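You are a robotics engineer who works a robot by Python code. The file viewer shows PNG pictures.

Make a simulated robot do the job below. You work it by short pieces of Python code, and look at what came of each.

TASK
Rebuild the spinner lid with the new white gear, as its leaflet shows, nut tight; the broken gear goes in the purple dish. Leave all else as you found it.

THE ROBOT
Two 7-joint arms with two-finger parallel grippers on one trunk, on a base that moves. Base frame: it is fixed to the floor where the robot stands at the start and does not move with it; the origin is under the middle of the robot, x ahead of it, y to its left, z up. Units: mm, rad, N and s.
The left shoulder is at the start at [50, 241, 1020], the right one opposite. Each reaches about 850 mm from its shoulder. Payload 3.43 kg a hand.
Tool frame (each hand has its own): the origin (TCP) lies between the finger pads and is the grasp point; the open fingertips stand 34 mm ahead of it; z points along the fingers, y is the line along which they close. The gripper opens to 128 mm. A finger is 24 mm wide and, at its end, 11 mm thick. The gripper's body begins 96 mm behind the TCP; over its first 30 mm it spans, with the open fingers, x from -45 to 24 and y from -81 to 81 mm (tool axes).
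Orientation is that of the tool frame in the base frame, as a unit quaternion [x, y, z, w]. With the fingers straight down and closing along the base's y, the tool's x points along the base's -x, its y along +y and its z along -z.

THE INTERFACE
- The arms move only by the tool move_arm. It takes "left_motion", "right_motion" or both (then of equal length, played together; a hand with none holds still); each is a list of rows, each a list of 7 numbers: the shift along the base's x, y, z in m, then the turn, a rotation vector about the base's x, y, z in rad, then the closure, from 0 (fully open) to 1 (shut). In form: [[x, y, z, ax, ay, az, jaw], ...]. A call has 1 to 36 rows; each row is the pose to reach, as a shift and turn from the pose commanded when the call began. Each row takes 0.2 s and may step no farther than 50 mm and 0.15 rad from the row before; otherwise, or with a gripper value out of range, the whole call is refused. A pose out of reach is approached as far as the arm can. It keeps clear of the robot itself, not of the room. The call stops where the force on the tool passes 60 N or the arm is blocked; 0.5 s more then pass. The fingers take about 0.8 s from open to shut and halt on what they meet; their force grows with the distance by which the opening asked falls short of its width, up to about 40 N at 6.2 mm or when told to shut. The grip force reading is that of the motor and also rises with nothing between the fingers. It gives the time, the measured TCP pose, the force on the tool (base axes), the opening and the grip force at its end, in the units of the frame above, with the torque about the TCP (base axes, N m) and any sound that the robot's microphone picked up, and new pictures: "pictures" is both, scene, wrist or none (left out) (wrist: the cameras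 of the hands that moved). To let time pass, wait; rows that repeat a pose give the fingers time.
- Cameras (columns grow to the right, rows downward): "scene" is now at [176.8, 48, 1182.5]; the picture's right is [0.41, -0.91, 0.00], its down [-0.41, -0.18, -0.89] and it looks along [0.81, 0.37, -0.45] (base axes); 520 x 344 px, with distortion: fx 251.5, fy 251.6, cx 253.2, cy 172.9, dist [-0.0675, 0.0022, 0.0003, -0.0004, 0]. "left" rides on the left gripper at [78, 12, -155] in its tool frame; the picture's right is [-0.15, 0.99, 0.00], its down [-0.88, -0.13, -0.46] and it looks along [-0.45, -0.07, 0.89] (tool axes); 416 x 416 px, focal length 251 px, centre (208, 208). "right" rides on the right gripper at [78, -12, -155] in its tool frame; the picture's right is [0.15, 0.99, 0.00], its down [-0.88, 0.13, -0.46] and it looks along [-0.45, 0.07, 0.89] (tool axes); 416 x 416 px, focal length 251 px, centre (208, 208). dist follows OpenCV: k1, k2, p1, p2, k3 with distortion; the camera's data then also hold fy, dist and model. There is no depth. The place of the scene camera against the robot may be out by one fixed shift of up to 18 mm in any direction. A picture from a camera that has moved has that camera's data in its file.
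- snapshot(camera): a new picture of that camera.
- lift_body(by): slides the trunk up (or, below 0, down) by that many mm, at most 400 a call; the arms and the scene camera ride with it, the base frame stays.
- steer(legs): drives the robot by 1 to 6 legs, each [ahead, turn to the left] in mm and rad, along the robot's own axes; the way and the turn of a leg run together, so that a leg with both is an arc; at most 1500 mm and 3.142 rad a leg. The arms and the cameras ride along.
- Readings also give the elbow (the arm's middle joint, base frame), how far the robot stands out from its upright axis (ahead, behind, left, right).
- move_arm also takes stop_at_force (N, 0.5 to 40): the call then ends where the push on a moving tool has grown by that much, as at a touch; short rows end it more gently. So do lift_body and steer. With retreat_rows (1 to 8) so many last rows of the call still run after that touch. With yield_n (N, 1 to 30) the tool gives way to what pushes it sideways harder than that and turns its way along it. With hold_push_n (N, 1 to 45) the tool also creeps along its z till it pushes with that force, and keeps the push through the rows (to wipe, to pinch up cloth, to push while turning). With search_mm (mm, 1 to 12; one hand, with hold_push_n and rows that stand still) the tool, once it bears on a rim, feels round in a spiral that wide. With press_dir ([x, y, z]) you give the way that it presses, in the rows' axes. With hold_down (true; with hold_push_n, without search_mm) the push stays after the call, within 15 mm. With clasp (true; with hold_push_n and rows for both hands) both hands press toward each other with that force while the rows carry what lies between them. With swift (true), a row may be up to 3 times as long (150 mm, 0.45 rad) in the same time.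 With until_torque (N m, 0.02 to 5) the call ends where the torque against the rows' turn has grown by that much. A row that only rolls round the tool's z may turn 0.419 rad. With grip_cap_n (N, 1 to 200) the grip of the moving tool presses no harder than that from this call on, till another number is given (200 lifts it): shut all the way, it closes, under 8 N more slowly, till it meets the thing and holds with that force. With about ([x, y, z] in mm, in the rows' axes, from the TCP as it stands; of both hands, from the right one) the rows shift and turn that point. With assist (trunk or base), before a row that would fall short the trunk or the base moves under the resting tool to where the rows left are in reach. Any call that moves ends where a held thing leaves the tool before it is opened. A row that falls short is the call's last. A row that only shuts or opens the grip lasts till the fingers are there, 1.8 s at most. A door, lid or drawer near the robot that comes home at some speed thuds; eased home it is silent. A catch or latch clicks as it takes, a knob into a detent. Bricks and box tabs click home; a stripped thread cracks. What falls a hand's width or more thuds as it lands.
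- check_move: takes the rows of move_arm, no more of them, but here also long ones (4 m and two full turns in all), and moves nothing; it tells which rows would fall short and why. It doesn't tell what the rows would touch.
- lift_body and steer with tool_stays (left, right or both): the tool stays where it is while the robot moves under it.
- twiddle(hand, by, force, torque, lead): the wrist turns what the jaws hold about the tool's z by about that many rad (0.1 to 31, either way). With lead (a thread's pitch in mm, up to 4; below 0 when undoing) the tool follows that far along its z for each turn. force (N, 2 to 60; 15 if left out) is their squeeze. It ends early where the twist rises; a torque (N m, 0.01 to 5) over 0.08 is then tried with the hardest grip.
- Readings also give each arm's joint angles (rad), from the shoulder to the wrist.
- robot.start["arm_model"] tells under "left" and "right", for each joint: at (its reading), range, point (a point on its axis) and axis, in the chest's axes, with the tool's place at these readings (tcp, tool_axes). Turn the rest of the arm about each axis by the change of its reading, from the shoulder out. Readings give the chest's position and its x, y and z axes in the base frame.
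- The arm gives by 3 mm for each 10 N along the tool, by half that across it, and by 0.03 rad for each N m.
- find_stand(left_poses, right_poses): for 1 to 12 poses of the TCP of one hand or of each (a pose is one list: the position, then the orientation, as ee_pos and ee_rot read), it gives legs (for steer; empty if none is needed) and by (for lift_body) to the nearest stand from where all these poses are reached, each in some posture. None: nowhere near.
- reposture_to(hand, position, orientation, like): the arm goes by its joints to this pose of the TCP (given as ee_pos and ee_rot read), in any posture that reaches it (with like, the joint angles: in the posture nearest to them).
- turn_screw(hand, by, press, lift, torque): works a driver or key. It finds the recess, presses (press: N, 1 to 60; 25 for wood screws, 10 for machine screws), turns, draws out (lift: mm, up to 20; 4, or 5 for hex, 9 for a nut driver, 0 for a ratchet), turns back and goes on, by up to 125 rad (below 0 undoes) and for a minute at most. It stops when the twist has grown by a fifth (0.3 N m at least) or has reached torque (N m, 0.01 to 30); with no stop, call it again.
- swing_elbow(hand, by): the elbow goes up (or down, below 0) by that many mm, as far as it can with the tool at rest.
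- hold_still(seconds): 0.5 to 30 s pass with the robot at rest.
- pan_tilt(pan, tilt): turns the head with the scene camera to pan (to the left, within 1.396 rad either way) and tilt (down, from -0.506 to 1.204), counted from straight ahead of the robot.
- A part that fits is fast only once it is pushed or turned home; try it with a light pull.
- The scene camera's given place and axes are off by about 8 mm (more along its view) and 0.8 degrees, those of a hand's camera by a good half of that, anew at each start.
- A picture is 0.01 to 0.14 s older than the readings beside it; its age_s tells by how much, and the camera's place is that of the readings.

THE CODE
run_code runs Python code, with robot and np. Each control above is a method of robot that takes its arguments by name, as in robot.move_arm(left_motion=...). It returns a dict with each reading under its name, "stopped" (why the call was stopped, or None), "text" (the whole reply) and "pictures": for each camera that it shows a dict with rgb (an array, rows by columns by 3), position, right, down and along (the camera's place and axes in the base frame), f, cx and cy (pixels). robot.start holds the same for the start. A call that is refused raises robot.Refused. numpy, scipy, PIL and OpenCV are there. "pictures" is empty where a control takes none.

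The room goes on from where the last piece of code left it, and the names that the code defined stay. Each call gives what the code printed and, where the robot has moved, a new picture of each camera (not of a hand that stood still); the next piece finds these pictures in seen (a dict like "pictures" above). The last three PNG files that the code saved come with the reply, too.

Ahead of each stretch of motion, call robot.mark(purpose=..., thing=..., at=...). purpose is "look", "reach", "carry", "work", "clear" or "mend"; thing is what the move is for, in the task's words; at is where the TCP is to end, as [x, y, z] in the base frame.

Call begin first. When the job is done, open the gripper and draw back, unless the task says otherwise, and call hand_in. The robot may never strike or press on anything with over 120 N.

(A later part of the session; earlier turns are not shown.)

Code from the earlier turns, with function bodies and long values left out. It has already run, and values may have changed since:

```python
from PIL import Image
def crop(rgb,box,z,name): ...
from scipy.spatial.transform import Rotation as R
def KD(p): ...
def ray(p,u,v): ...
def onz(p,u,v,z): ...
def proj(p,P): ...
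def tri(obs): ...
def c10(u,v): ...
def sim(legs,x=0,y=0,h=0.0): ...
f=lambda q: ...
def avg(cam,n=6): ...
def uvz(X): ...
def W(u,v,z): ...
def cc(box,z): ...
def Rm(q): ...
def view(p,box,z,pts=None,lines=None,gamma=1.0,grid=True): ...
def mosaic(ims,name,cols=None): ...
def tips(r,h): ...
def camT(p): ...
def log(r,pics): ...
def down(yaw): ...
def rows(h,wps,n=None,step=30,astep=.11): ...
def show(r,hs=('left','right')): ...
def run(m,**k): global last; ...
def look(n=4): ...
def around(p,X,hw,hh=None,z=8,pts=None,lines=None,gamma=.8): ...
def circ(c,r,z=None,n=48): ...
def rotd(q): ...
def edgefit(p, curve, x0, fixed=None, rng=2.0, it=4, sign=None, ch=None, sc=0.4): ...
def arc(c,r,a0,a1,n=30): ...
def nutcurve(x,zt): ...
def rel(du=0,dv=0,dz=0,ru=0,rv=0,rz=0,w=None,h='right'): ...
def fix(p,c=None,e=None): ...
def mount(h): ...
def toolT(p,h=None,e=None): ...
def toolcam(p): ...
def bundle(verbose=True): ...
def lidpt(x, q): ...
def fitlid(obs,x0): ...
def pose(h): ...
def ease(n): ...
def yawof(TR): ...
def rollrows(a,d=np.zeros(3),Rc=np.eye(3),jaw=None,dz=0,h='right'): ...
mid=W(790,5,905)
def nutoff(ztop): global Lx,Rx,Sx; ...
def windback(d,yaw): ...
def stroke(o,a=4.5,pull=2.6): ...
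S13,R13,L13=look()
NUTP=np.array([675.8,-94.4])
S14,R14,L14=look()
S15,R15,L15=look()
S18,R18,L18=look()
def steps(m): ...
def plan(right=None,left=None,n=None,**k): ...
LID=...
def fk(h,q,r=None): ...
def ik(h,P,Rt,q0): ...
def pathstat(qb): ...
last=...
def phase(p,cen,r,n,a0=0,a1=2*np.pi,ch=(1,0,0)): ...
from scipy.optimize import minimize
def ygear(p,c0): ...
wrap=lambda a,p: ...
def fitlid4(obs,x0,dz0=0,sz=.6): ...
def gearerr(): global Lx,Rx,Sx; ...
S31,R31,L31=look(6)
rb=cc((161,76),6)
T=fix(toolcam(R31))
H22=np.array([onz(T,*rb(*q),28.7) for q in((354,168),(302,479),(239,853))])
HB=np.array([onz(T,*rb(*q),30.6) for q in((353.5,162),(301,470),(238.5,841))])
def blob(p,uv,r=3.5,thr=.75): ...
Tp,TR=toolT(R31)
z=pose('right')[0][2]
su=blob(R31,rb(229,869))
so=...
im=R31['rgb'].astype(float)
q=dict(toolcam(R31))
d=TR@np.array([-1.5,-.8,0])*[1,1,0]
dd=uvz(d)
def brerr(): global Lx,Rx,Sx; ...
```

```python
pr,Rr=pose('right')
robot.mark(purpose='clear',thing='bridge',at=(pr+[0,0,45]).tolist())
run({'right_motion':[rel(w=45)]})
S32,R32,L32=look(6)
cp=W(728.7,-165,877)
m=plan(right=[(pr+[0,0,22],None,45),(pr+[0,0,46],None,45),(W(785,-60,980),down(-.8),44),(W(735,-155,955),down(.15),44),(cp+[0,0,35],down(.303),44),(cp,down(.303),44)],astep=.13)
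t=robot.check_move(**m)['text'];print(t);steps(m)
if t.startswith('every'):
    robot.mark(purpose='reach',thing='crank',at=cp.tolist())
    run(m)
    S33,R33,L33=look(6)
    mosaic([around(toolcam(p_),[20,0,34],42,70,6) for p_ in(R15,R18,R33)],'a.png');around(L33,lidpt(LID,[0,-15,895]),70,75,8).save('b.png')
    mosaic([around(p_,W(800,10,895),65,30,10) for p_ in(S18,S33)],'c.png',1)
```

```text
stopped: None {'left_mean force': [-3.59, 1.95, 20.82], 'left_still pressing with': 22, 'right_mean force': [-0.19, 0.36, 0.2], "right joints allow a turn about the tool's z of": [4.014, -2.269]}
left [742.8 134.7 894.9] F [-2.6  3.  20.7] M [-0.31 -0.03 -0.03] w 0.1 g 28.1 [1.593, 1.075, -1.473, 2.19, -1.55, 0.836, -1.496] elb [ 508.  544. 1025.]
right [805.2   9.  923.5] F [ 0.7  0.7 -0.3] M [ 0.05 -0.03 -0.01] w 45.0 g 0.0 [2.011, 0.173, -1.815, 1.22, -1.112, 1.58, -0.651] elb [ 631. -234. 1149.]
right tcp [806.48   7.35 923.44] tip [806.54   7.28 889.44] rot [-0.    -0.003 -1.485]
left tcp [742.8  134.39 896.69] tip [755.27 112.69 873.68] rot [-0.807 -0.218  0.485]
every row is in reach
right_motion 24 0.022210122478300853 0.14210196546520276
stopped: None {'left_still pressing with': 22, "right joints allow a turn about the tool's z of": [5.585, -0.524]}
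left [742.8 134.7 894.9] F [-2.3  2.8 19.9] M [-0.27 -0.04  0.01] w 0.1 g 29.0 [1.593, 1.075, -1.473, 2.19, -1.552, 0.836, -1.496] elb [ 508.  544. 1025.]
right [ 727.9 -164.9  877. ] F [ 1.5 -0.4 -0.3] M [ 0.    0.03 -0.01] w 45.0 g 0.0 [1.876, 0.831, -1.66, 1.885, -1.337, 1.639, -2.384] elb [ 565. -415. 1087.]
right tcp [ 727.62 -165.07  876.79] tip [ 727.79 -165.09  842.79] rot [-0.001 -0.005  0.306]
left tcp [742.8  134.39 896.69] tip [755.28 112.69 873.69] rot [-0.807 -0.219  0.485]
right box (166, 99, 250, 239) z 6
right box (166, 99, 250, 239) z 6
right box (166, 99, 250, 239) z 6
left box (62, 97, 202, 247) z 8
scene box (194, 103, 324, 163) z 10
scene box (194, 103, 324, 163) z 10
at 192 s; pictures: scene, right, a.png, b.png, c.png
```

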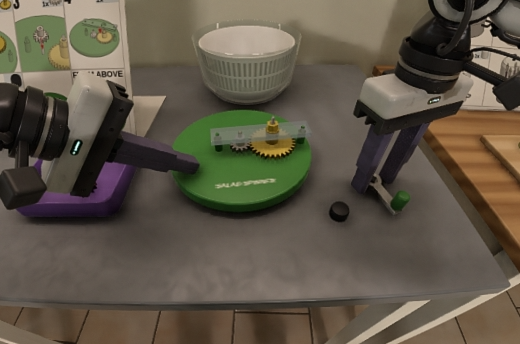

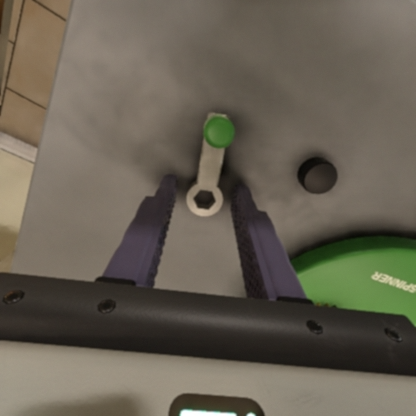

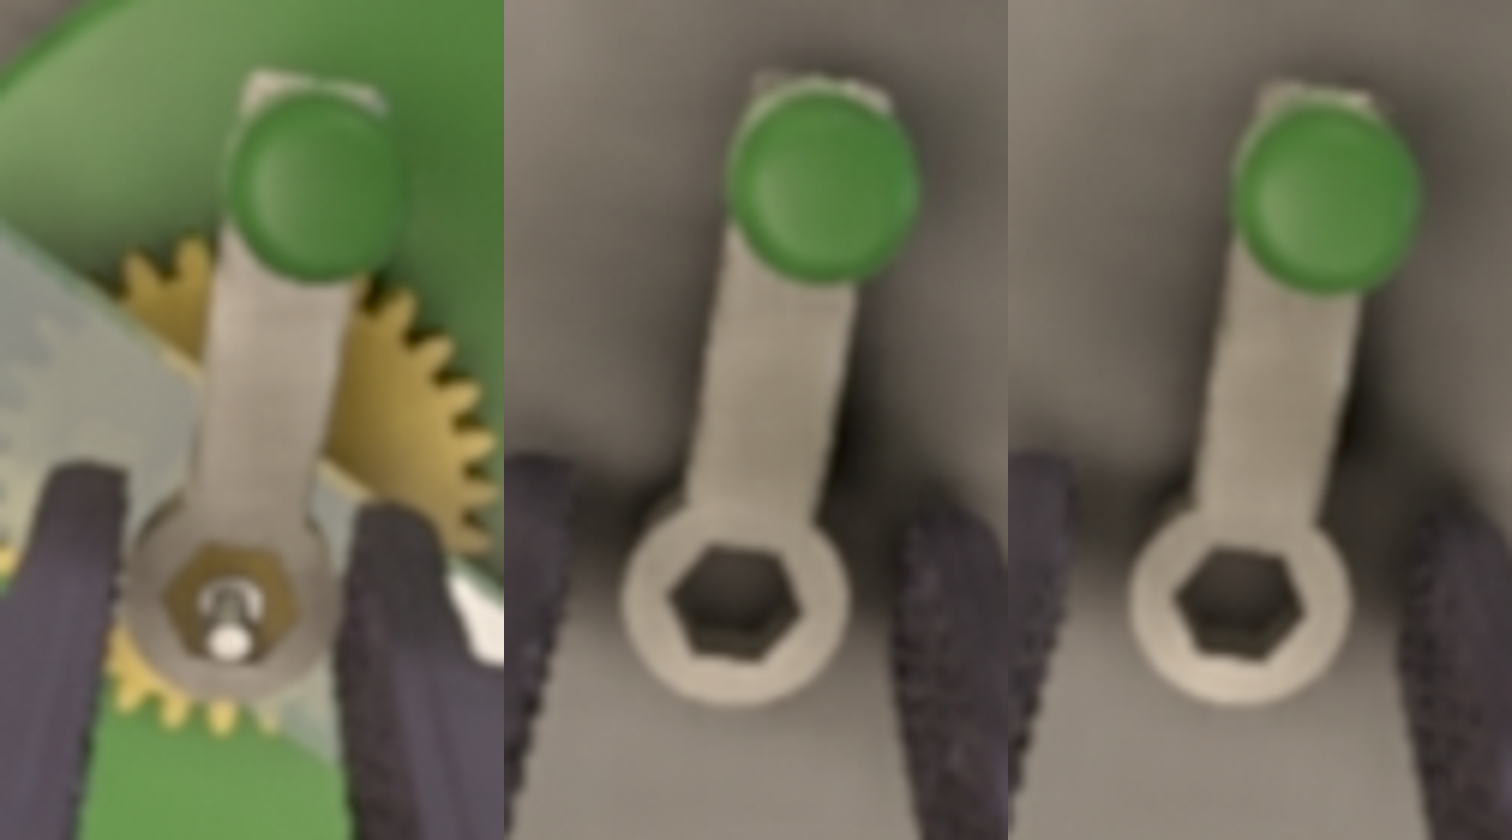

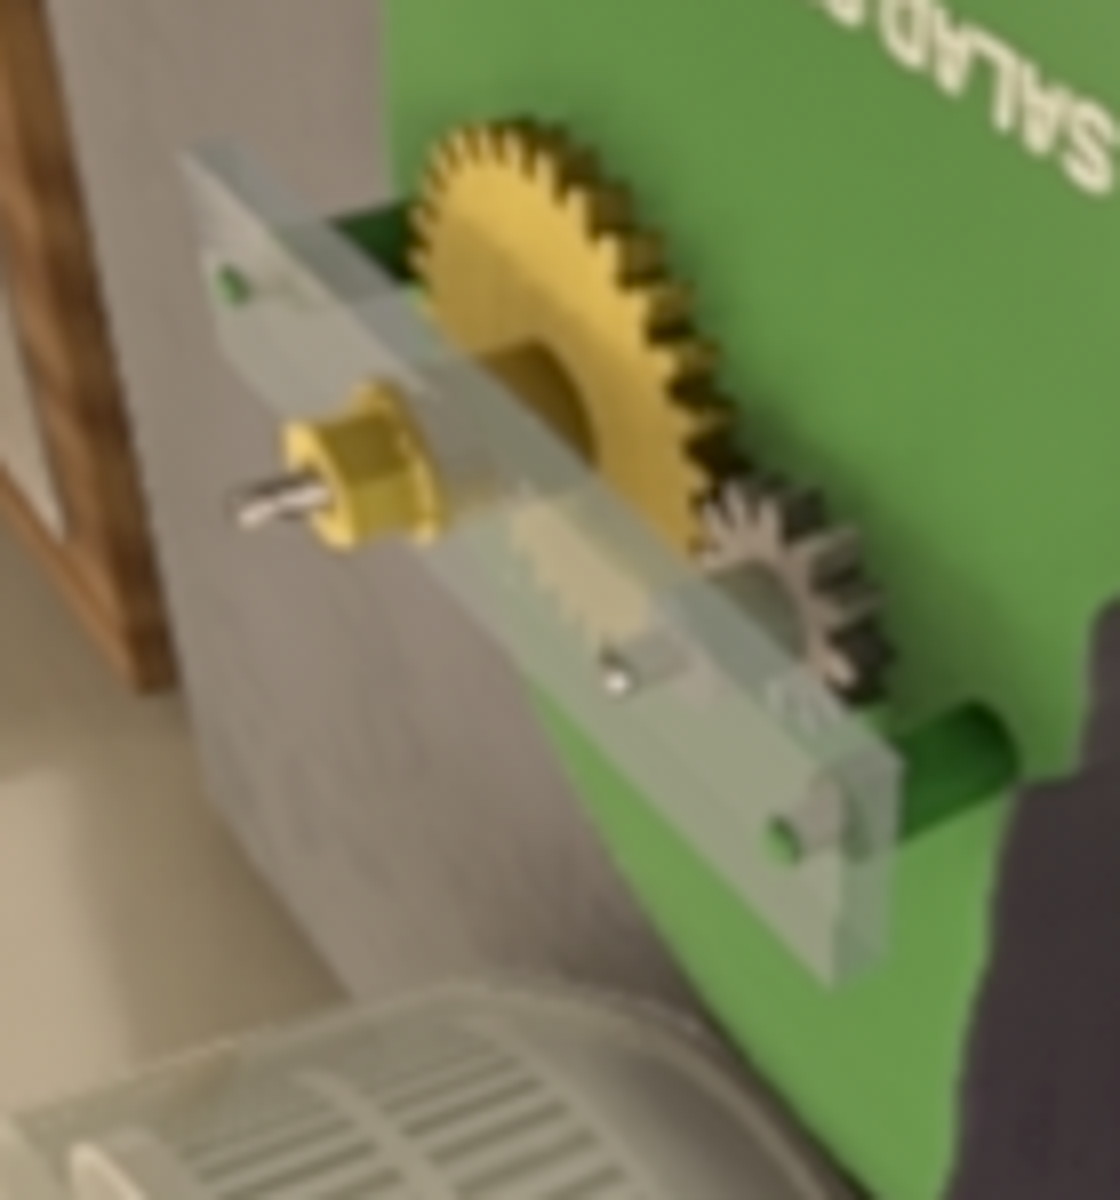

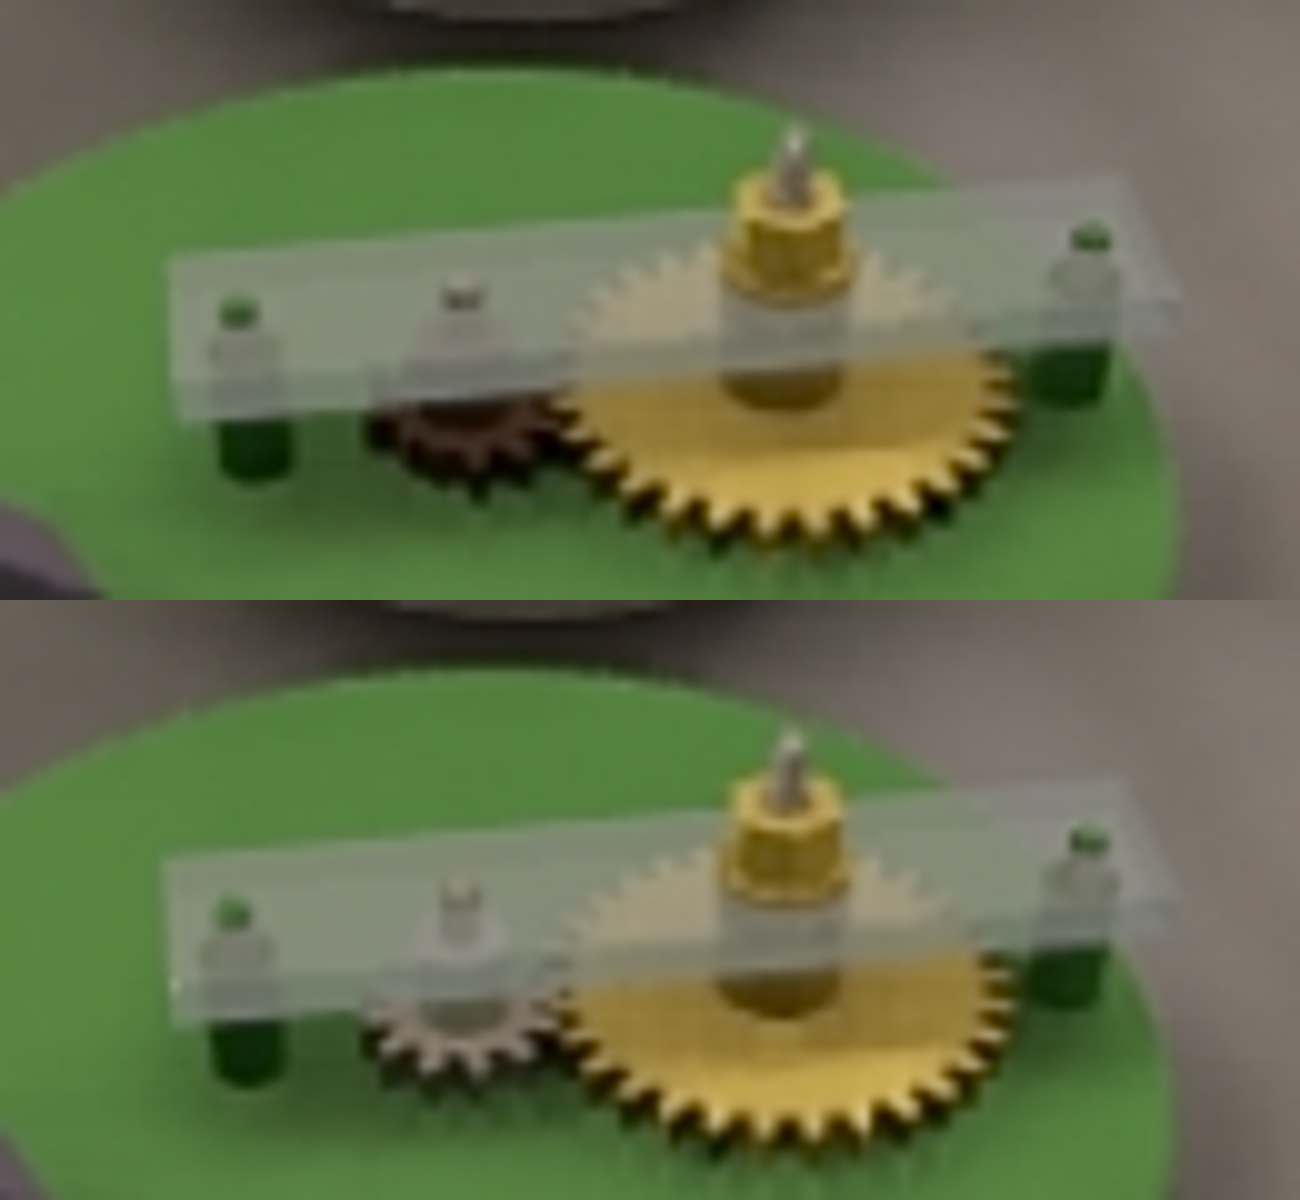

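```python
run({'right_motion':[rel(1.1,.3,-2,0,.003,0,w=34),rel(1.1,.3,-2,0,.003,0,w=0)]})
S34,R34,L34=look(6);pr,Rr=pose('right');zc=pr[2]
tg=W(806.6,-11.3,947.5);Rt=R.from_rotvec([0,0,.583-yawof(Rr)]).as_matrix()@Rr
robot.mark(purpose='carry',thing='crank',at=W(806.6,-11.3,933).tolist())
run(plan(right=[(pr+[0,0,35],None,None),(W(745,-135,960),None,None),(W(790,-45,978),Rt,None),(W(806,-13,972),Rt,None),(tg+[0,0,12],Rt,None),(tg,Rt,None)]))
S35,R35,L35=look(6)
mosaic([around(toolcam(p_),[20,0,34],42,70,6) for p_ in(R15,R34,R35)],'a.png');around(L35,lidpt(LID,[0,-45,905]),55,60,10).save('b.png')
around(toolcam(R35),[0,0,26],22,22,24).save('c.png')
```

```text
stopped: None {'left_still pressing with': 22, "right joints allow a turn about the tool's z of": [5.585, -0.524]}
left [742.8 134.7 894.9] F [-2.7  3.  21.1] M [-0.28 -0.06 -0.04] w 0.1 g 29.2 [1.593, 1.075, -1.473, 2.19, -1.552, 0.836, -1.496] elb [ 508.  544. 1025.]
right [ 729.2 -165.2  875.7] F [0.  0.1 0.5] M [0.   0.03 0.03] w 28.9 g 40.1 [1.873, 0.827, -1.658, 1.878, -1.339, 1.639, -2.388] elb [ 567. -414. 1086.]
right tcp [ 728.68 -164.36  874.64] tip [ 728.76 -164.44  840.64] rot [-0.003 -0.002  0.307]
left tcp [742.8  134.39 896.7 ] tip [755.28 112.68 873.69] rot [-0.807 -0.218  0.485]
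stopped: None {'left_still pressing with': 22, "right joints allow a turn about the tool's z of": [6.109, -0.349]}
left [742.8 134.7 895. ] F [-2.4  1.6 20.3] M [-0.3  -0.05 -0.03] w 0.1 g 29.0 [1.593, 1.075, -1.473, 2.19, -1.552, 0.836, -1.496] elb [ 508.  544. 1025.]
right [806.3 -10.7 948.4] F [-0.1 -0.3  0.5] M [ 0.01 -0.01 -0.04] w 28.9 g 39.8 [1.908, 0.23, -1.571, 1.218, -1.288, 1.756, -2.698] elb [ 640. -250. 1124.]
right tcp [806.41 -10.95 947.94] tip [806.42 -10.97 913.94] rot [-0.001 -0.     0.581]
left tcp [742.88 134.39 896.75] tip [755.35 112.68 873.74] rot [-0.807 -0.218  0.485]
right box (166, 99, 250, 239) z 6
right box (166, 99, 250, 239) z 6
right box (166, 99, 250, 239) z 6
left box (53, 100, 163, 220) z 10
right box (182, 175, 226, 219) z 24
at 196 s; pictures: scene, right, a.png, b.png, c.png
```

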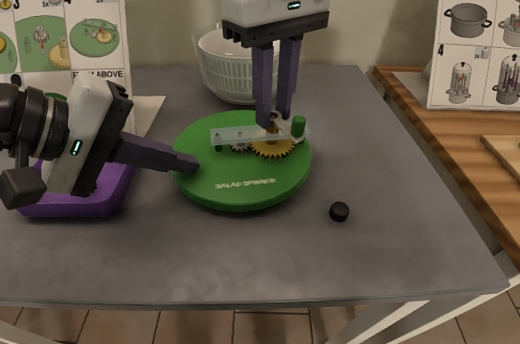

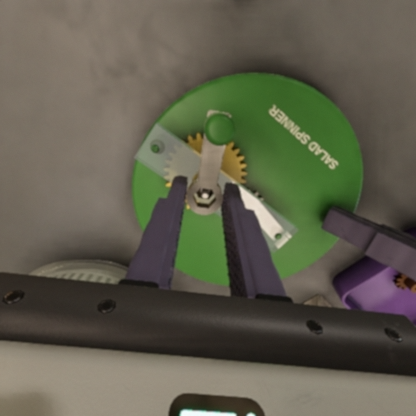

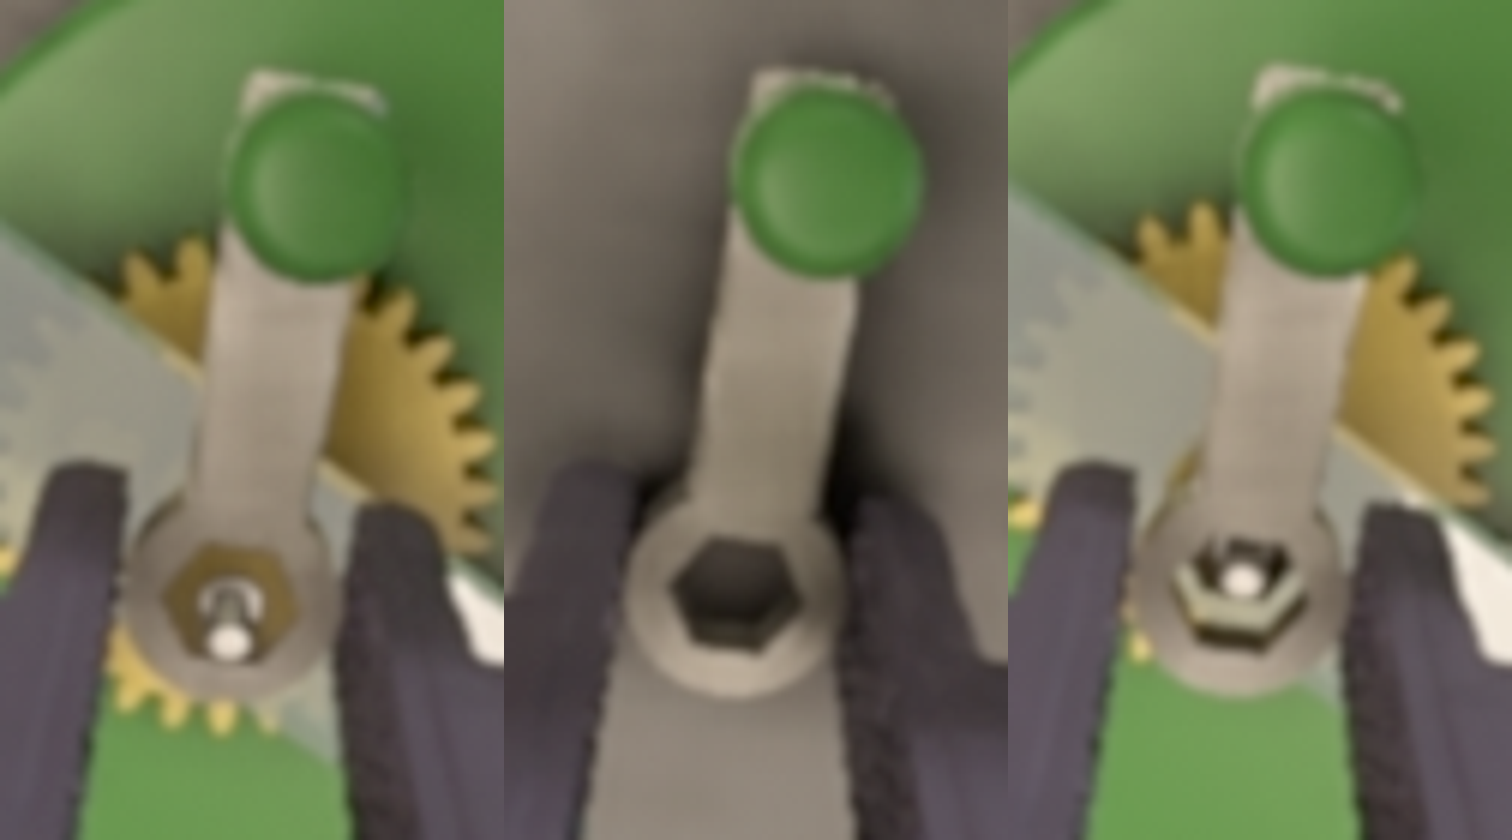

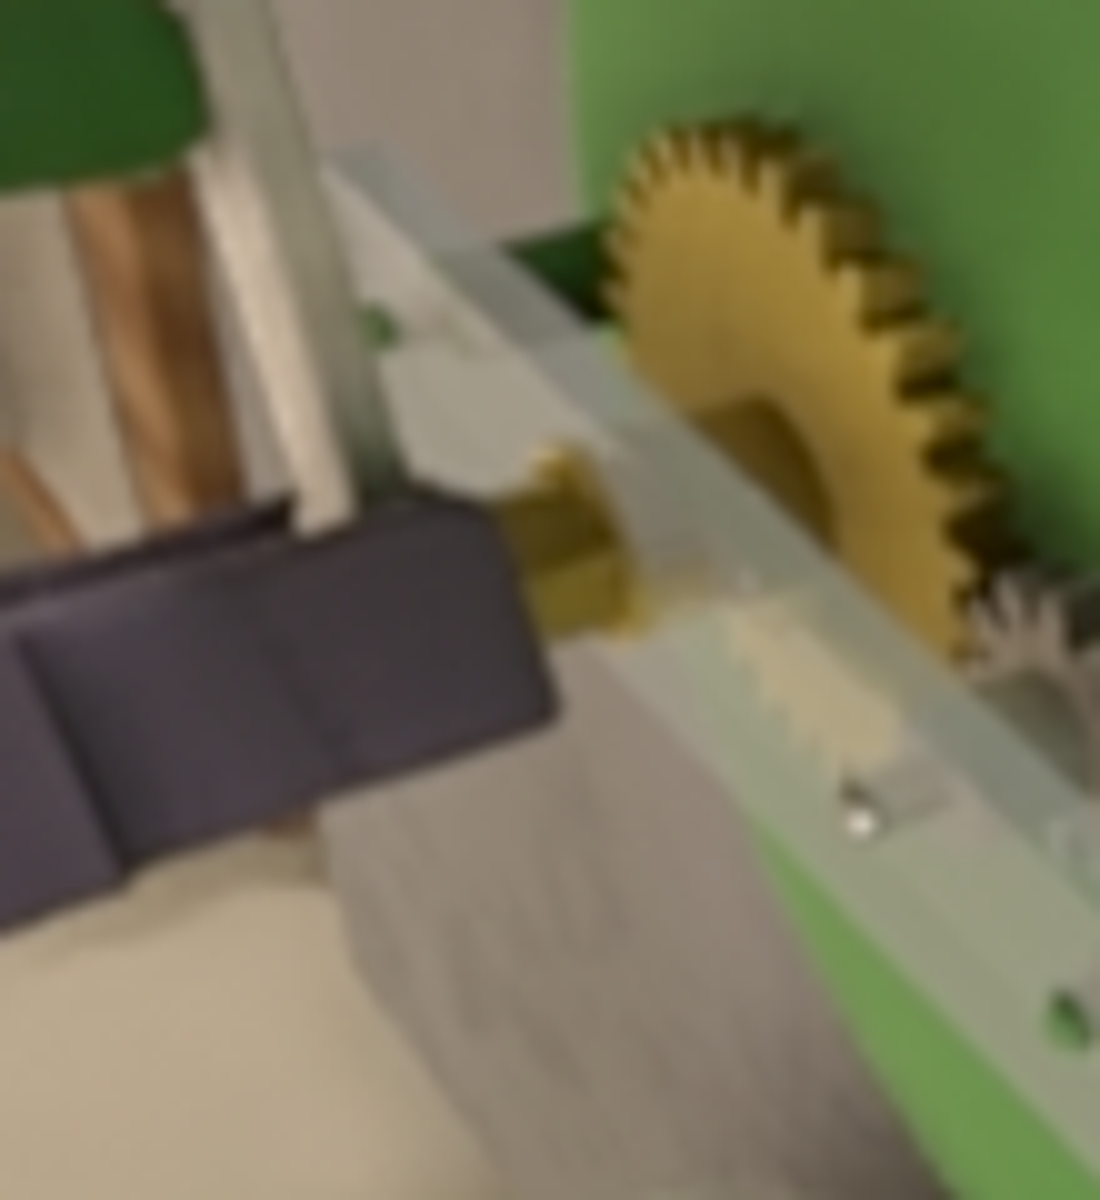

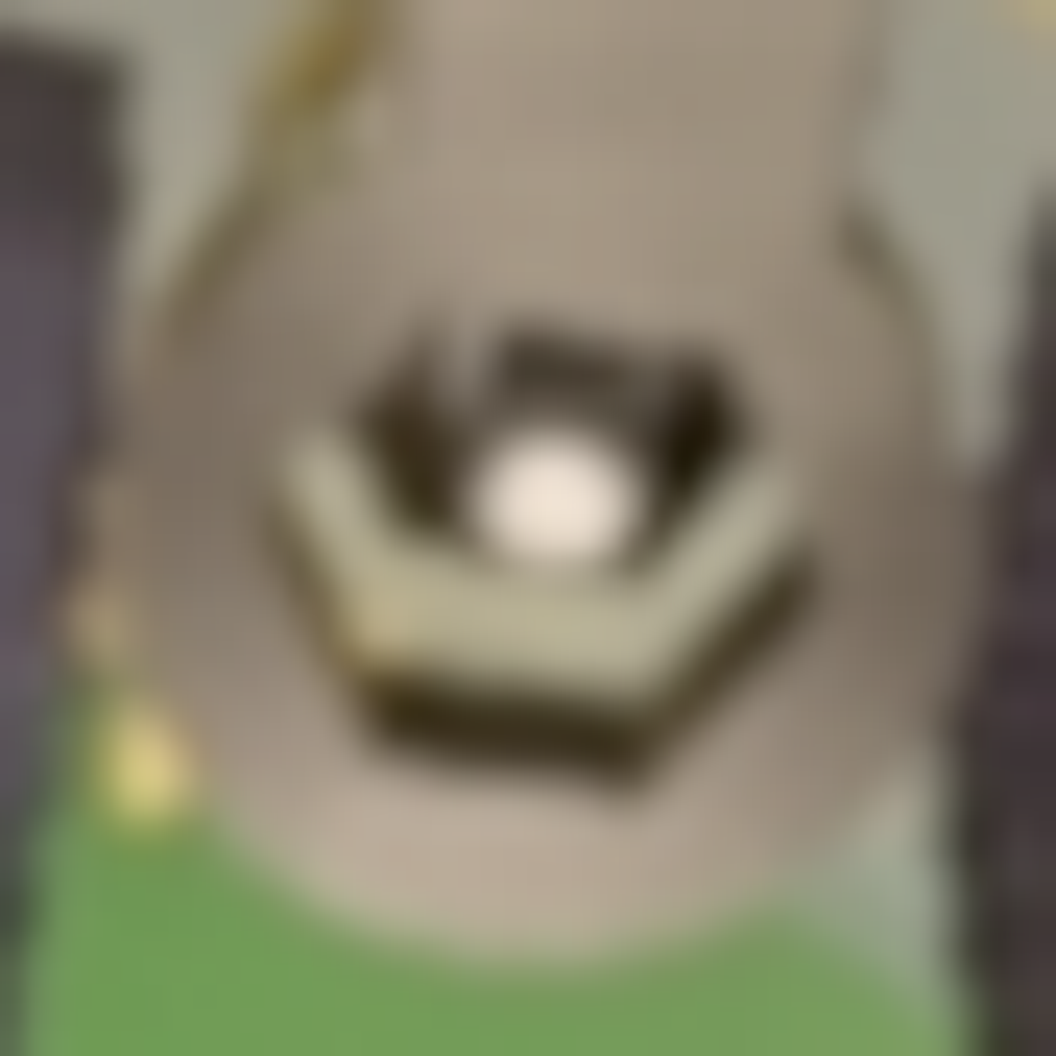

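```python
rc=cc((182,175),24);ra=cc((166,99),6);T=fix(toolcam(R35));z=pose('right')[0][2]
hc=onz(T,*rc(541,551),25.3);st=onz(T,*rc(556,503),z-920);kn=onz(T,*ra(324,183),-1);print(hc,st,kn)
hc0=onz(T,*ra(232,603),25);st0=onz(T,*ra(229,641),14);kn0=onz(T,*ra(319,188),-1);print(hc0,st0,kn0)
for p_,zz,c_ in((R15,934,st0),(R35,z,st),(R14,952.1,[-.8,-1.3])):
    c_=np.array(c_[:2]);so=minimize(lambda x:-phase(toolcam(p_),[x[0],x[1],zz-873.5],38,30,-.75,1.6,ch=(1,0,-1))[1],c_,method='Nelder-Mead',options=dict(initial_simplex=c_+np.array([[0,0],[1,0],[0,1]])))
    print(so.x,phase(toolcam(p_),[*c_,zz-873.5],38,30,.35,1.5,ch=(1,0,-1)))
```

```text
[-0.088  0.042 25.3  ] [ 0.394  0.451 28.172] [56.711  1.06  -1.   ]
[-1.244  0.311 25.   ] [-1.337  0.014 14.   ] [56.173  0.659 -1.   ]
[-1.775  0.883] (np.float64(-0.08860738868345219), np.float64(6.4477989287610225))
[0.6   0.388] (np.float64(0.10215196114627557), np.float64(6.713298649676061))
[-0.741 -1.172] (np.float64(-0.10269216822729339), np.float64(5.633467531029588))
at 196 s; pictures: none, as the robot has not moved
```

```python
robot.mark(purpose='work',thing='crank (onto the hexagon)',at=W(805.7,-10.7,933).tolist())
run({'right_motion':[rel(-1.3,.15,-2.2,0,0,.027)]})
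def crerr():
    global Sx,Rx,Lx
    Sx,Rx,Lx=look(6);z=pose('right')[0][2];T=fix(toolcam(Rx));Tp,TR=toolT(Rx)
    su=blob(Rx,proj(T,[hc[0],hc[1],z-920]),2.8,.8);st=onz(T,*su,z-920);e=uvz(TR@((st-hc)*[1,1,0]));print('z',z,'stud-hole',(st-hc)[:2],'uv',e)
    im=Image.new('RGB',(1400,700));im.paste(around(toolcam(Rx),[0,0,26],22,22,16,[st]),(0,0));im.paste(around(Lx,lidpt(LID,[0,-45,905]),50,50,7),(700,0));im.save('cr%d.png'%int(last['time_s']*10));return e
e=crerr()
if np.hypot(*e[:2])<1.5:
    run({'right_motion':[rel(e[0]*.6,e[1]*.6,-z_) for z_ in(1,2.5,4,6,8,10,12,14,16,18)]},stop_at_force=5)
    e=crerr()
```

```text
stopped: None {'left_still pressing with': 22, "right joints allow a turn about the tool's z of": [6.109, -0.175]}
left [742.8 134.7 894.9] F [-1.8  3.6 21.1] M [-0.28 -0.03 -0.05] w 0.1 g 28.9 [1.593, 1.075, -1.473, 2.19, -1.552, 0.836, -1.496] elb [ 508.  544. 1025.]
right [806.2 -10.1 946.1] F [ 0.4  0.4 -0.2] M [ 0.04  0.02 -0.02] w 28.9 g 39.8 [1.904, 0.236, -1.569, 1.232, -1.292, 1.751, -2.717] elb [ 641. -252. 1122.]
right tcp [805.93  -9.99 945.65] tip [806.09 -10.04 911.65] rot [-0.003 -0.004  0.609]
left tcp [742.79 134.41 896.67] tip [755.27 112.71 873.66] rot [-0.807 -0.218  0.485]
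z 945.8737733164246 stud-hole [-0.343 -0.284] uv [ 0.444 -0.036  0.002]
right box (182, 175, 226, 219) z 16
left box (58, 110, 158, 210) z 7
stopped: stopped in row 10 (right hand): the force on the tool changed by as much as was asked; the commanded pose now lies on the row's line, as far along as the tool got {'left_still pressing with': 22, "right joints allow a turn about the tool's z of": [6.109, -0.175], 'stopped in row 10 (right hand)': "the force on the tool changed by as much as was asked; the commanded pose now lies on the row's line, as far along as the tool got"}
left [742.8 134.7 894.9] F [-3.3  3.3 20.6] M [-0.25 -0.06 -0.07] w 0.1 g 29.3 [1.593, 1.075, -1.473, 2.19, -1.552, 0.836, -1.496] elb [ 508.  544. 1025.]
right [806.9 -12.6 934.5] F [-1.2 -1.3  0.9] M [-0.    0.05  0.  ] w 28.9 g 40.2 [1.885, 0.243, -1.574, 1.25, -1.302, 1.735, -2.712] elb [ 641. -258. 1113.]
right tcp [806.06 -10.22 934.64] tip [806.18 -10.22 900.64] rot [-0.001 -0.003  0.607]
left tcp [742.83 134.4  896.73] tip [755.32 112.7  873.72] rot [-0.807 -0.219  0.485]
z 934.5687962949661 stud-hole [-0.09   0.211] uv [-0.047  0.225 -0.   ]
right box (182, 175, 226, 219) z 16
left box (58, 110, 158, 210) z 7
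at 199 s; pictures: scene, right, cr1962.png, cr1987.png
```

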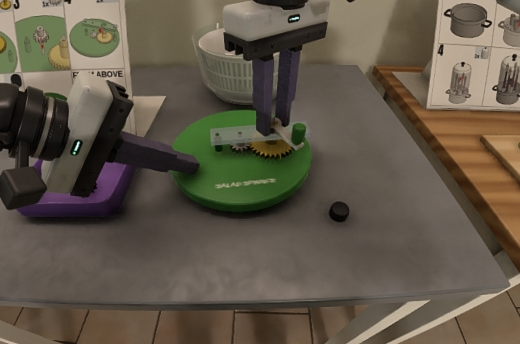

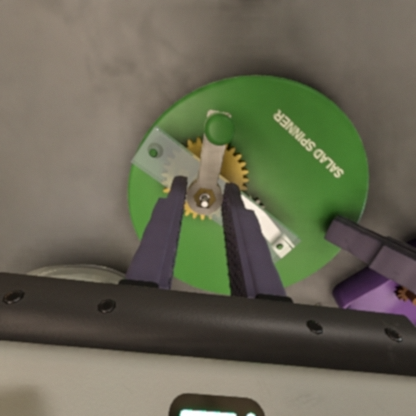

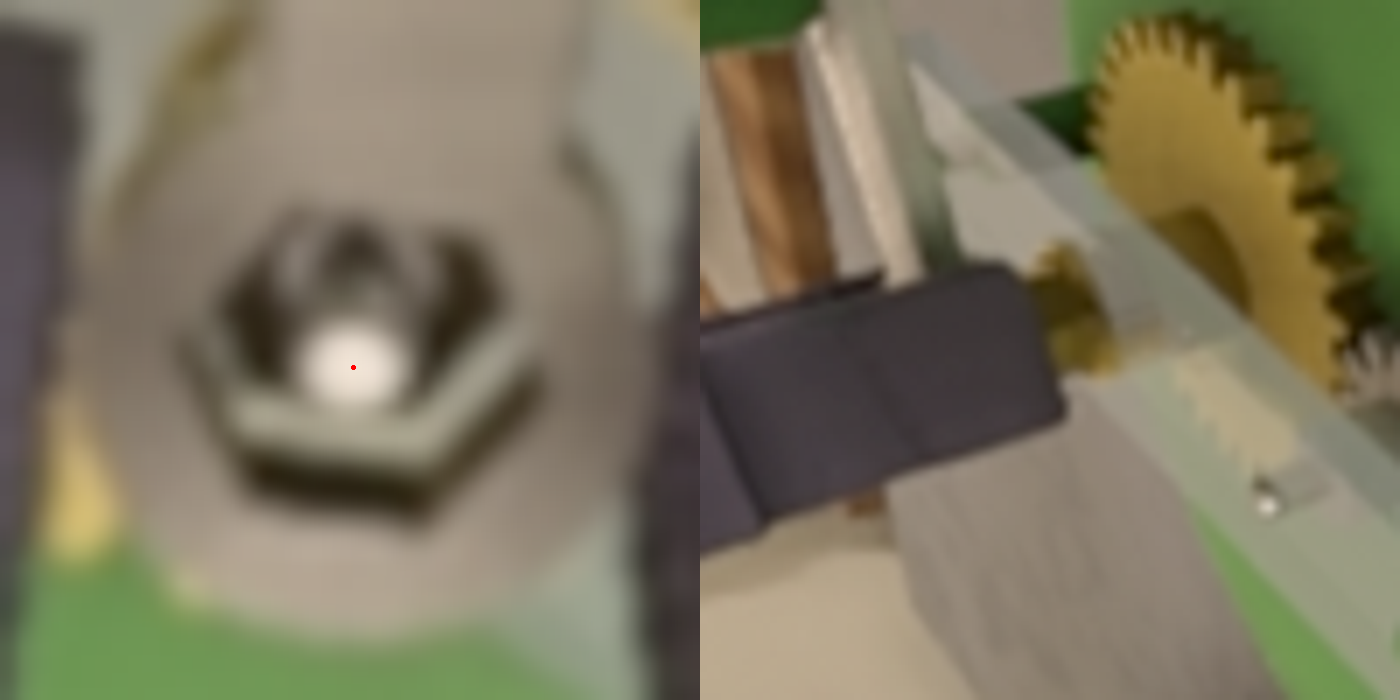

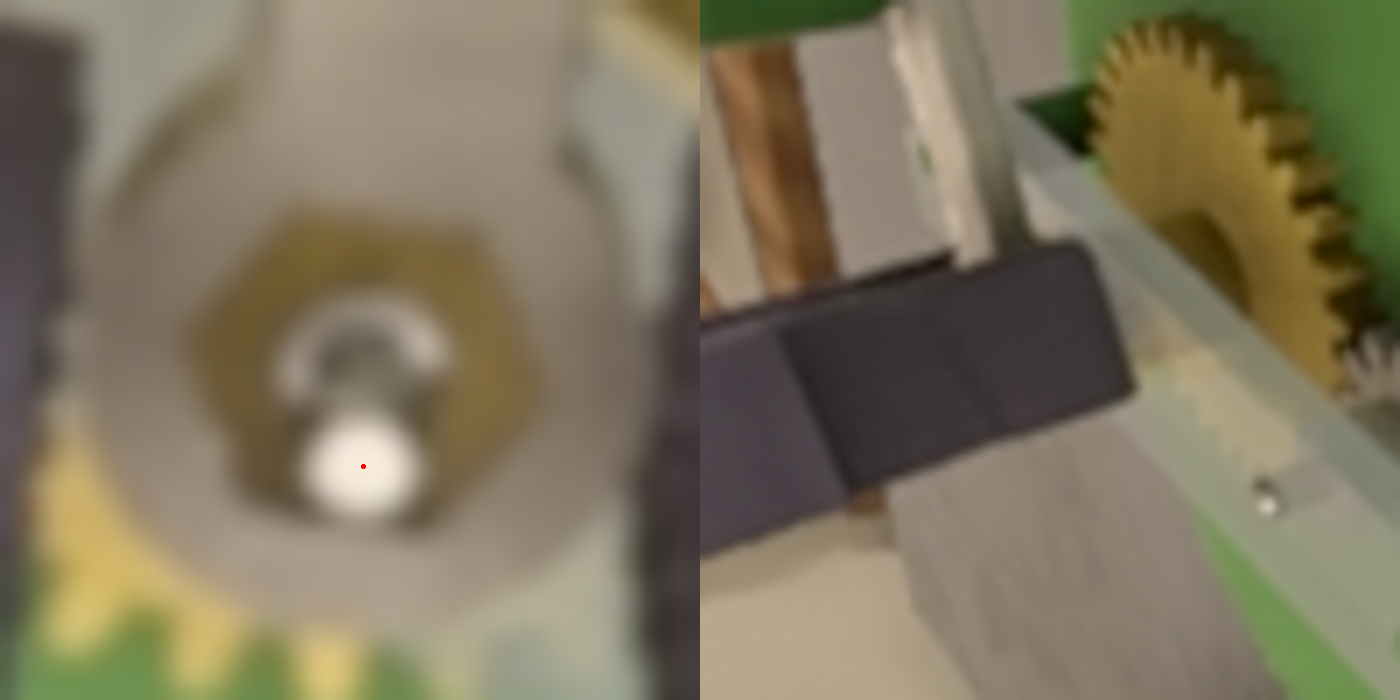

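```python
pr,Rr=pose('right');AXR=uvz(pr)
robot.mark(purpose='clear',thing='crank',at=(pr+[0,0,45]).tolist())
run({'right_motion':[rel(w=40)]})
npz=W(*NUTP,877)
m=plan(right=[(pr+[0,0,25],None,40),(pr+W(-3,-8,50),down(.55),40),(W(725,-80,982),down(.3),40),(npz+W(3,1,45),down(.2),40),(npz,down(.2),40)])
robot.mark(purpose='reach',thing='nut',at=npz.tolist())
run(m)
o=nutoff(855.5);S36,R36,L36=Sx,Rx,Lx
around(L36,lidpt(LID,[-10,-35,900]),75,85,7).save('b.png')
mosaic([around(p_,W(795,0,905),65,32,10) for p_ in(S13,S36)],'c.png',1)
```

```text
stopped: None {'left_mean force': [-3.46, 2.07, 21.71], 'left_still pressing with': 22, 'right_mean force': [-0.42, -0.88, 0.02], "right joints allow a turn about the tool's z of": [6.109, -0.175]}
left [742.7 134.7 894.9] F [-2.7  3.5 21.9] M [-0.27 -0.01  0.  ] w 0.1 g 28.9 [1.592, 1.077, -1.473, 2.19, -1.553, 0.833, -1.496] elb [ 508.  544. 1025.]
right [805.6 -10.  934.7] F [0.4 0.4 0.2] M [ 0.01  0.01 -0.03] w 39.7 g 0.1 [1.887, 0.239, -1.574, 1.25, -1.304, 1.733, -2.709] elb [ 641. -258. 1113.]
stopped: None {'left_still pressing with': 22, "right joints allow a turn about the tool's z of": [5.411, -1.047]}
left [742.7 134.7 894.9] F [-2.3  3.5 22.6] M [-0.27 -0.02  0.  ] w 0.1 g 29.3 [1.592, 1.077, -1.473, 2.19, -1.553, 0.833, -1.497] elb [ 508.  544. 1025.]
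right [674.8 -94.9 876.9] F [-0.3  0.4 -0.6] M [ 0.01  0.03 -0.01] w 39.7 g 0.1 [1.885, 0.689, -1.621, 2.028, -1.286, 1.599, -1.997] elb [ 589. -382. 1098.]
right tcp [675.15 -94.46 876.71] tip [675.09 -94.47 842.71] rot [-0.     0.002  0.201]
left tcp [742.86 134.81 895.72] tip [755.4  113.07 872.78] rot [-0.81  -0.22   0.486]
nut in tool 21.3050167964102 [ 0.893 -0.043] 0.0755885777566114 -> uv [-0.866 -0.22   0.002]
right box (164, 155, 244, 235) z 8
left box (69, -63, 149, 17) z 8
left box (41, 70, 191, 240) z 7
scene box (201, 98, 331, 162) z 10
scene box (201, 98, 331, 162) z 10
at 202 s; pictures: scene, right, a.png, b.png, c.png
```

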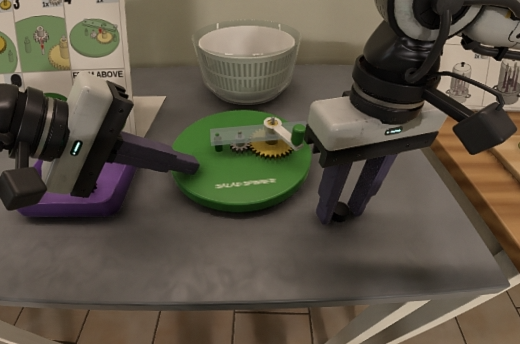

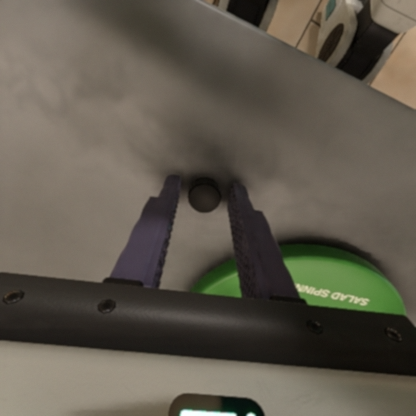

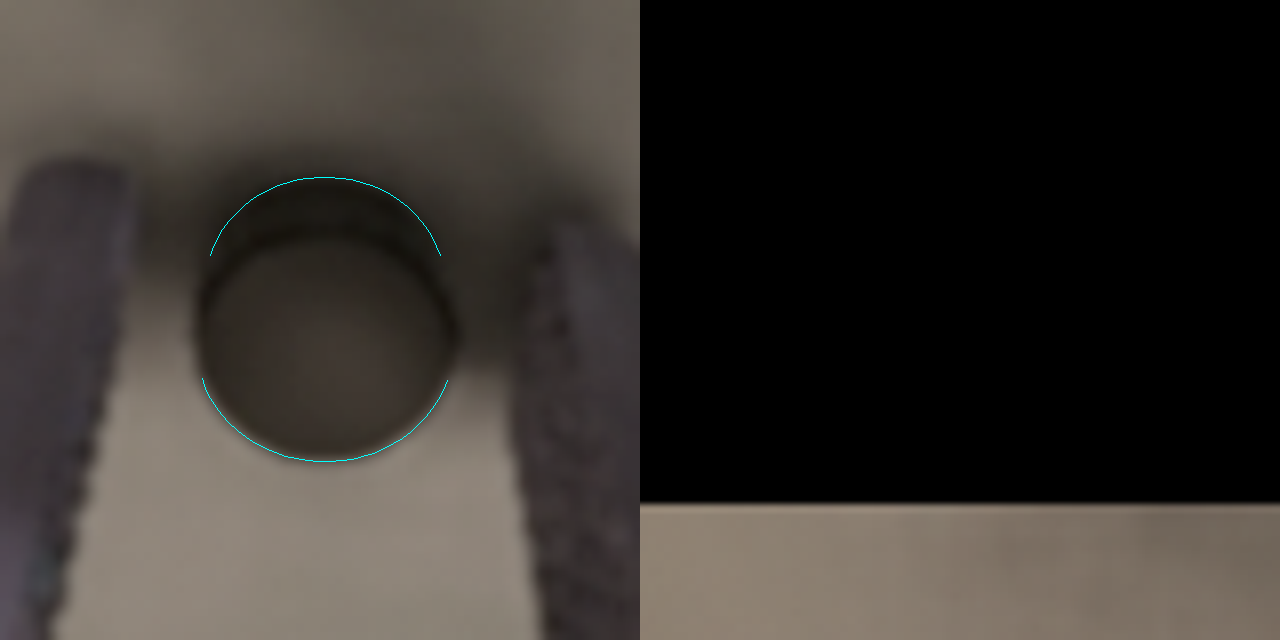

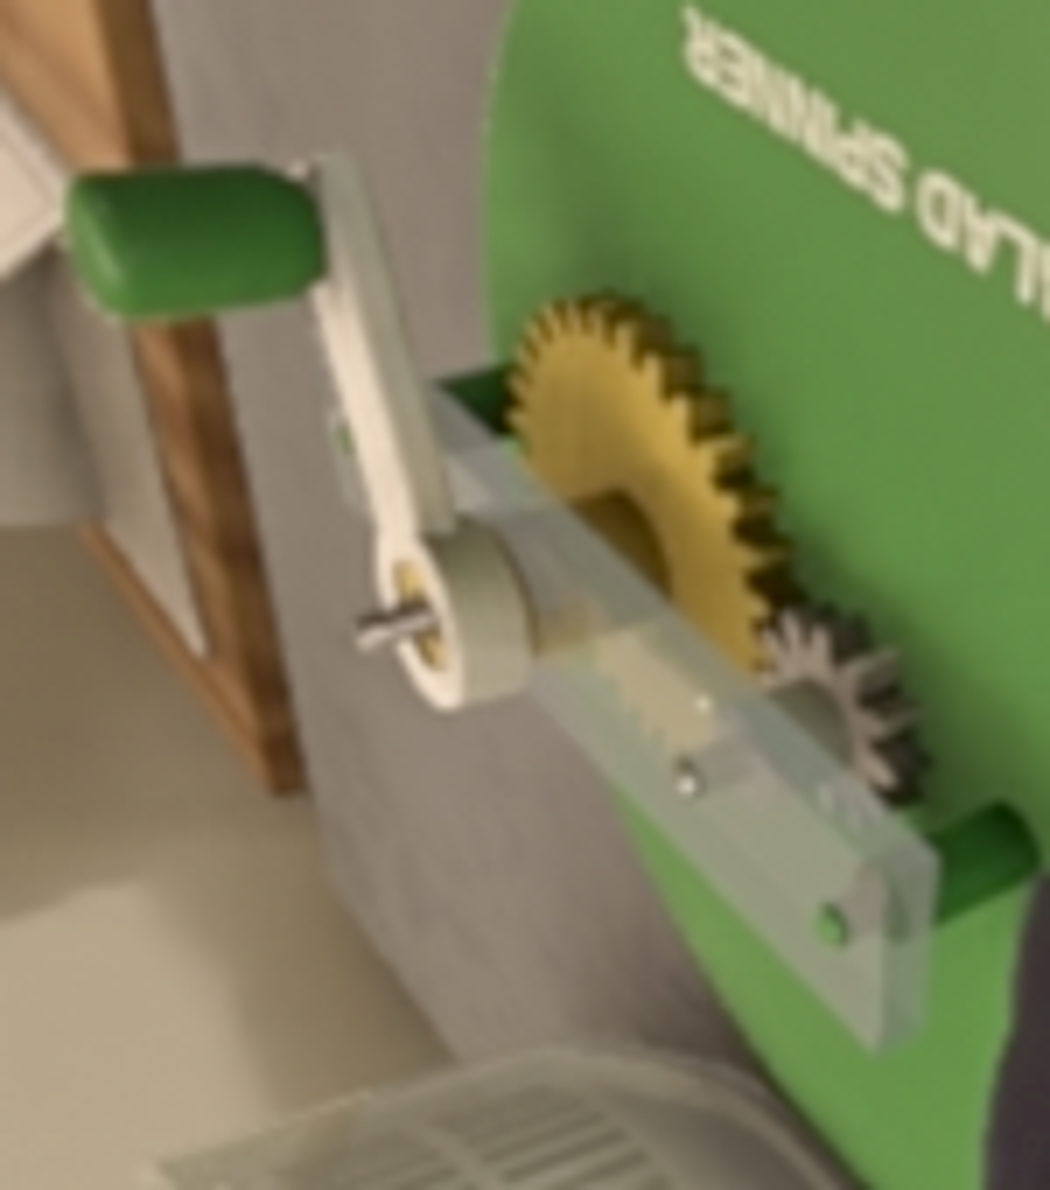

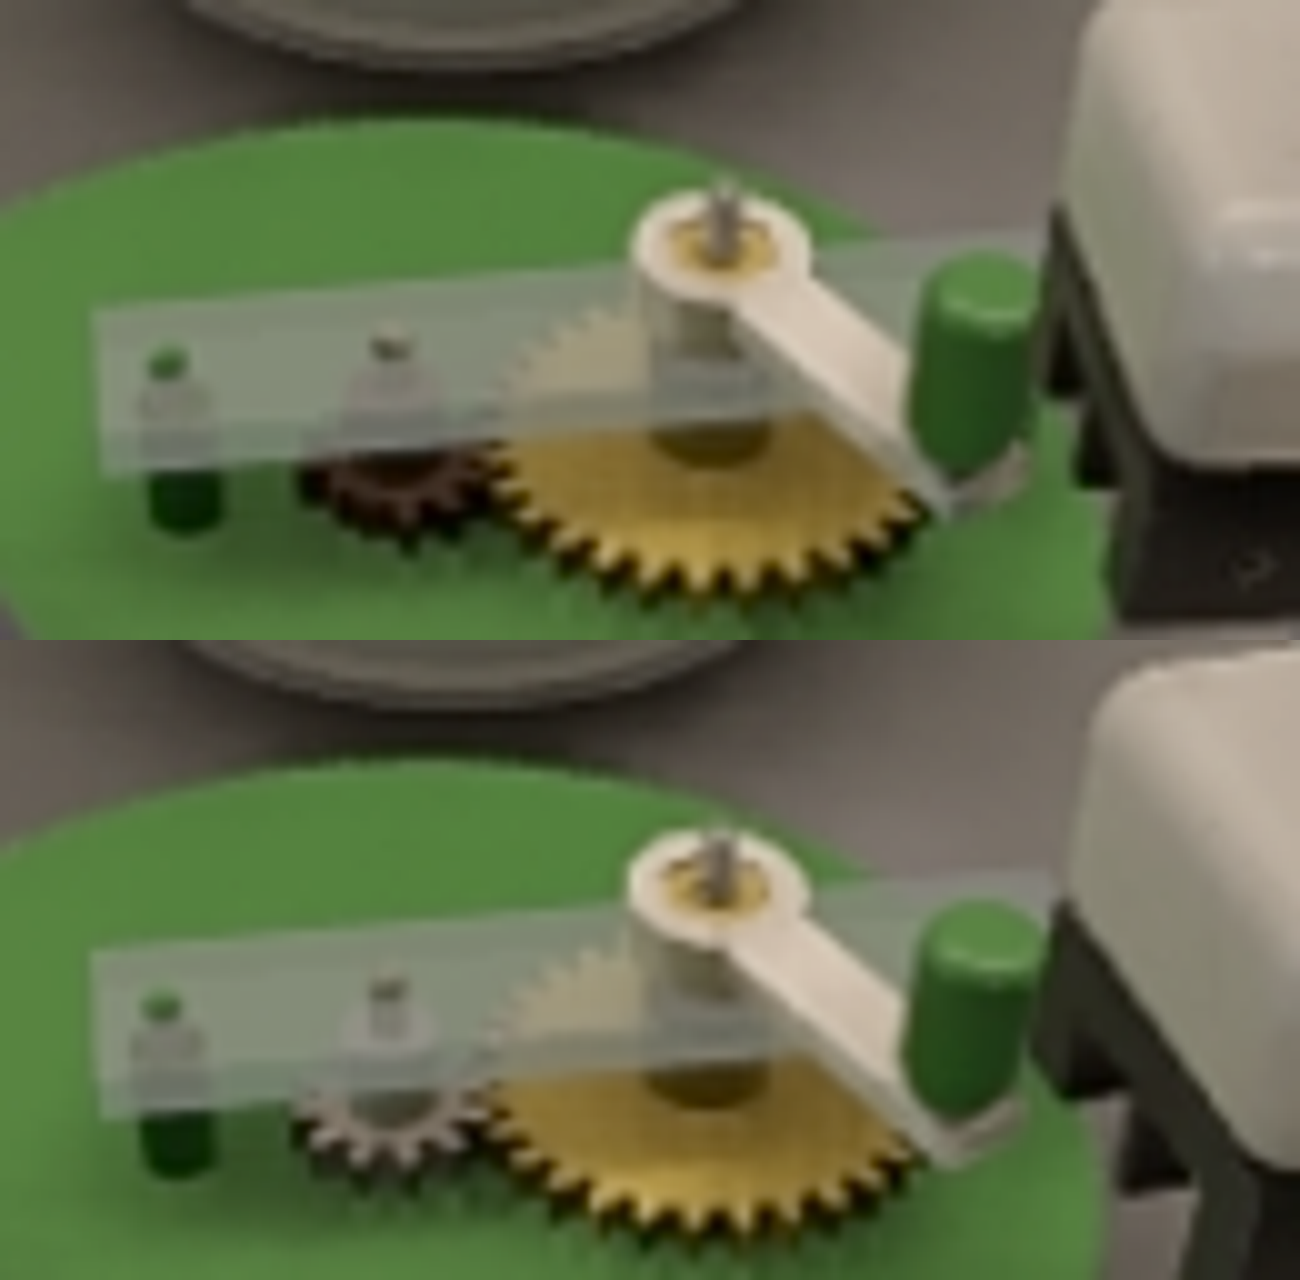

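```python
run({'right_motion':[rel(-.5,-.1,0,w=0)]})
pr,Rr=pose('right');zn=pr[2]
tg=W(806.2,-10.7,959.5)
robot.mark(purpose='carry',thing='nut',at=W(806.2,-10.7,951).tolist())
run(plan(right=[(pr+W(2,1,40),None,None),(W(725,-80,982),None,None),(W(795,-22,990),None,None),(tg+[0,0,14],None,None),(tg,None,None)]))
o=nutoff(pose('right')[0][2]-21.3);S37,R37,L37=Sx,Rx,Lx
around(R37,mid,105,60,7.5).save('b.png');around(L37,lidpt(LID,[0,-52.5,920]),30,30,16).save('c.png')
```

```text
stopped: None {'left_still pressing with': 22, "right joints allow a turn about the tool's z of": [5.411, -1.047]}
left [742.7 134.7 894.9] F [-1.8  3.1 22.8] M [-0.29 -0.05  0.  ] w 0.1 g 28.7 [1.592, 1.077, -1.473, 2.19, -1.553, 0.833, -1.497] elb [ 508.  544. 1025.]
right [674.6 -94.9 876.7] F [-0.2 -0.2 -0.4] M [ 0.    0.01 -0.01] w 24.7 g 40.3 [1.885, 0.689, -1.621, 2.03, -1.288, 1.599, -1.995] elb [ 593. -383. 1100.]
stopped: None {'left_still pressing with': 22, "right joints allow a turn about the tool's z of": [5.76, -0.698]}
left [742.7 134.7 894.9] F [-3.2  2.9 22.6] M [-0.27 -0.05 -0.01] w 0.1 g 29.1 [1.592, 1.077, -1.473, 2.19, -1.552, 0.834, -1.497] elb [ 508.  544. 1025.]
right [805.1 -12.3 960. ] F [-0.6  0.1 -0.1] M [0.01 0.02 0.  ] w 24.7 g 40.3 [1.937, 0.227, -1.583, 1.204, -1.26, 1.763, -2.33] elb [ 638. -251. 1131.]
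right tcp [806.22 -13.23 957.84] tip [806.24 -13.17 923.84] rot [ 0.002 -0.001  0.203]
left tcp [742.86 134.83 895.7 ] tip [755.4  113.09 872.76] rot [-0.81  -0.22   0.486]
nut in tool 21.299999999999955 [0.711 0.123] 0.1718710359102114 -> uv [-0.722 -0.023 -0.   ]
right box (164, 155, 244, 235) z 8
left box (45, 121, 125, 201) z 8
right box (125, 114, 335, 234) z 7.5
left box (60, 131, 120, 191) z 16
at 205 s; pictures: scene, right, a.png, b.png, c.png
```

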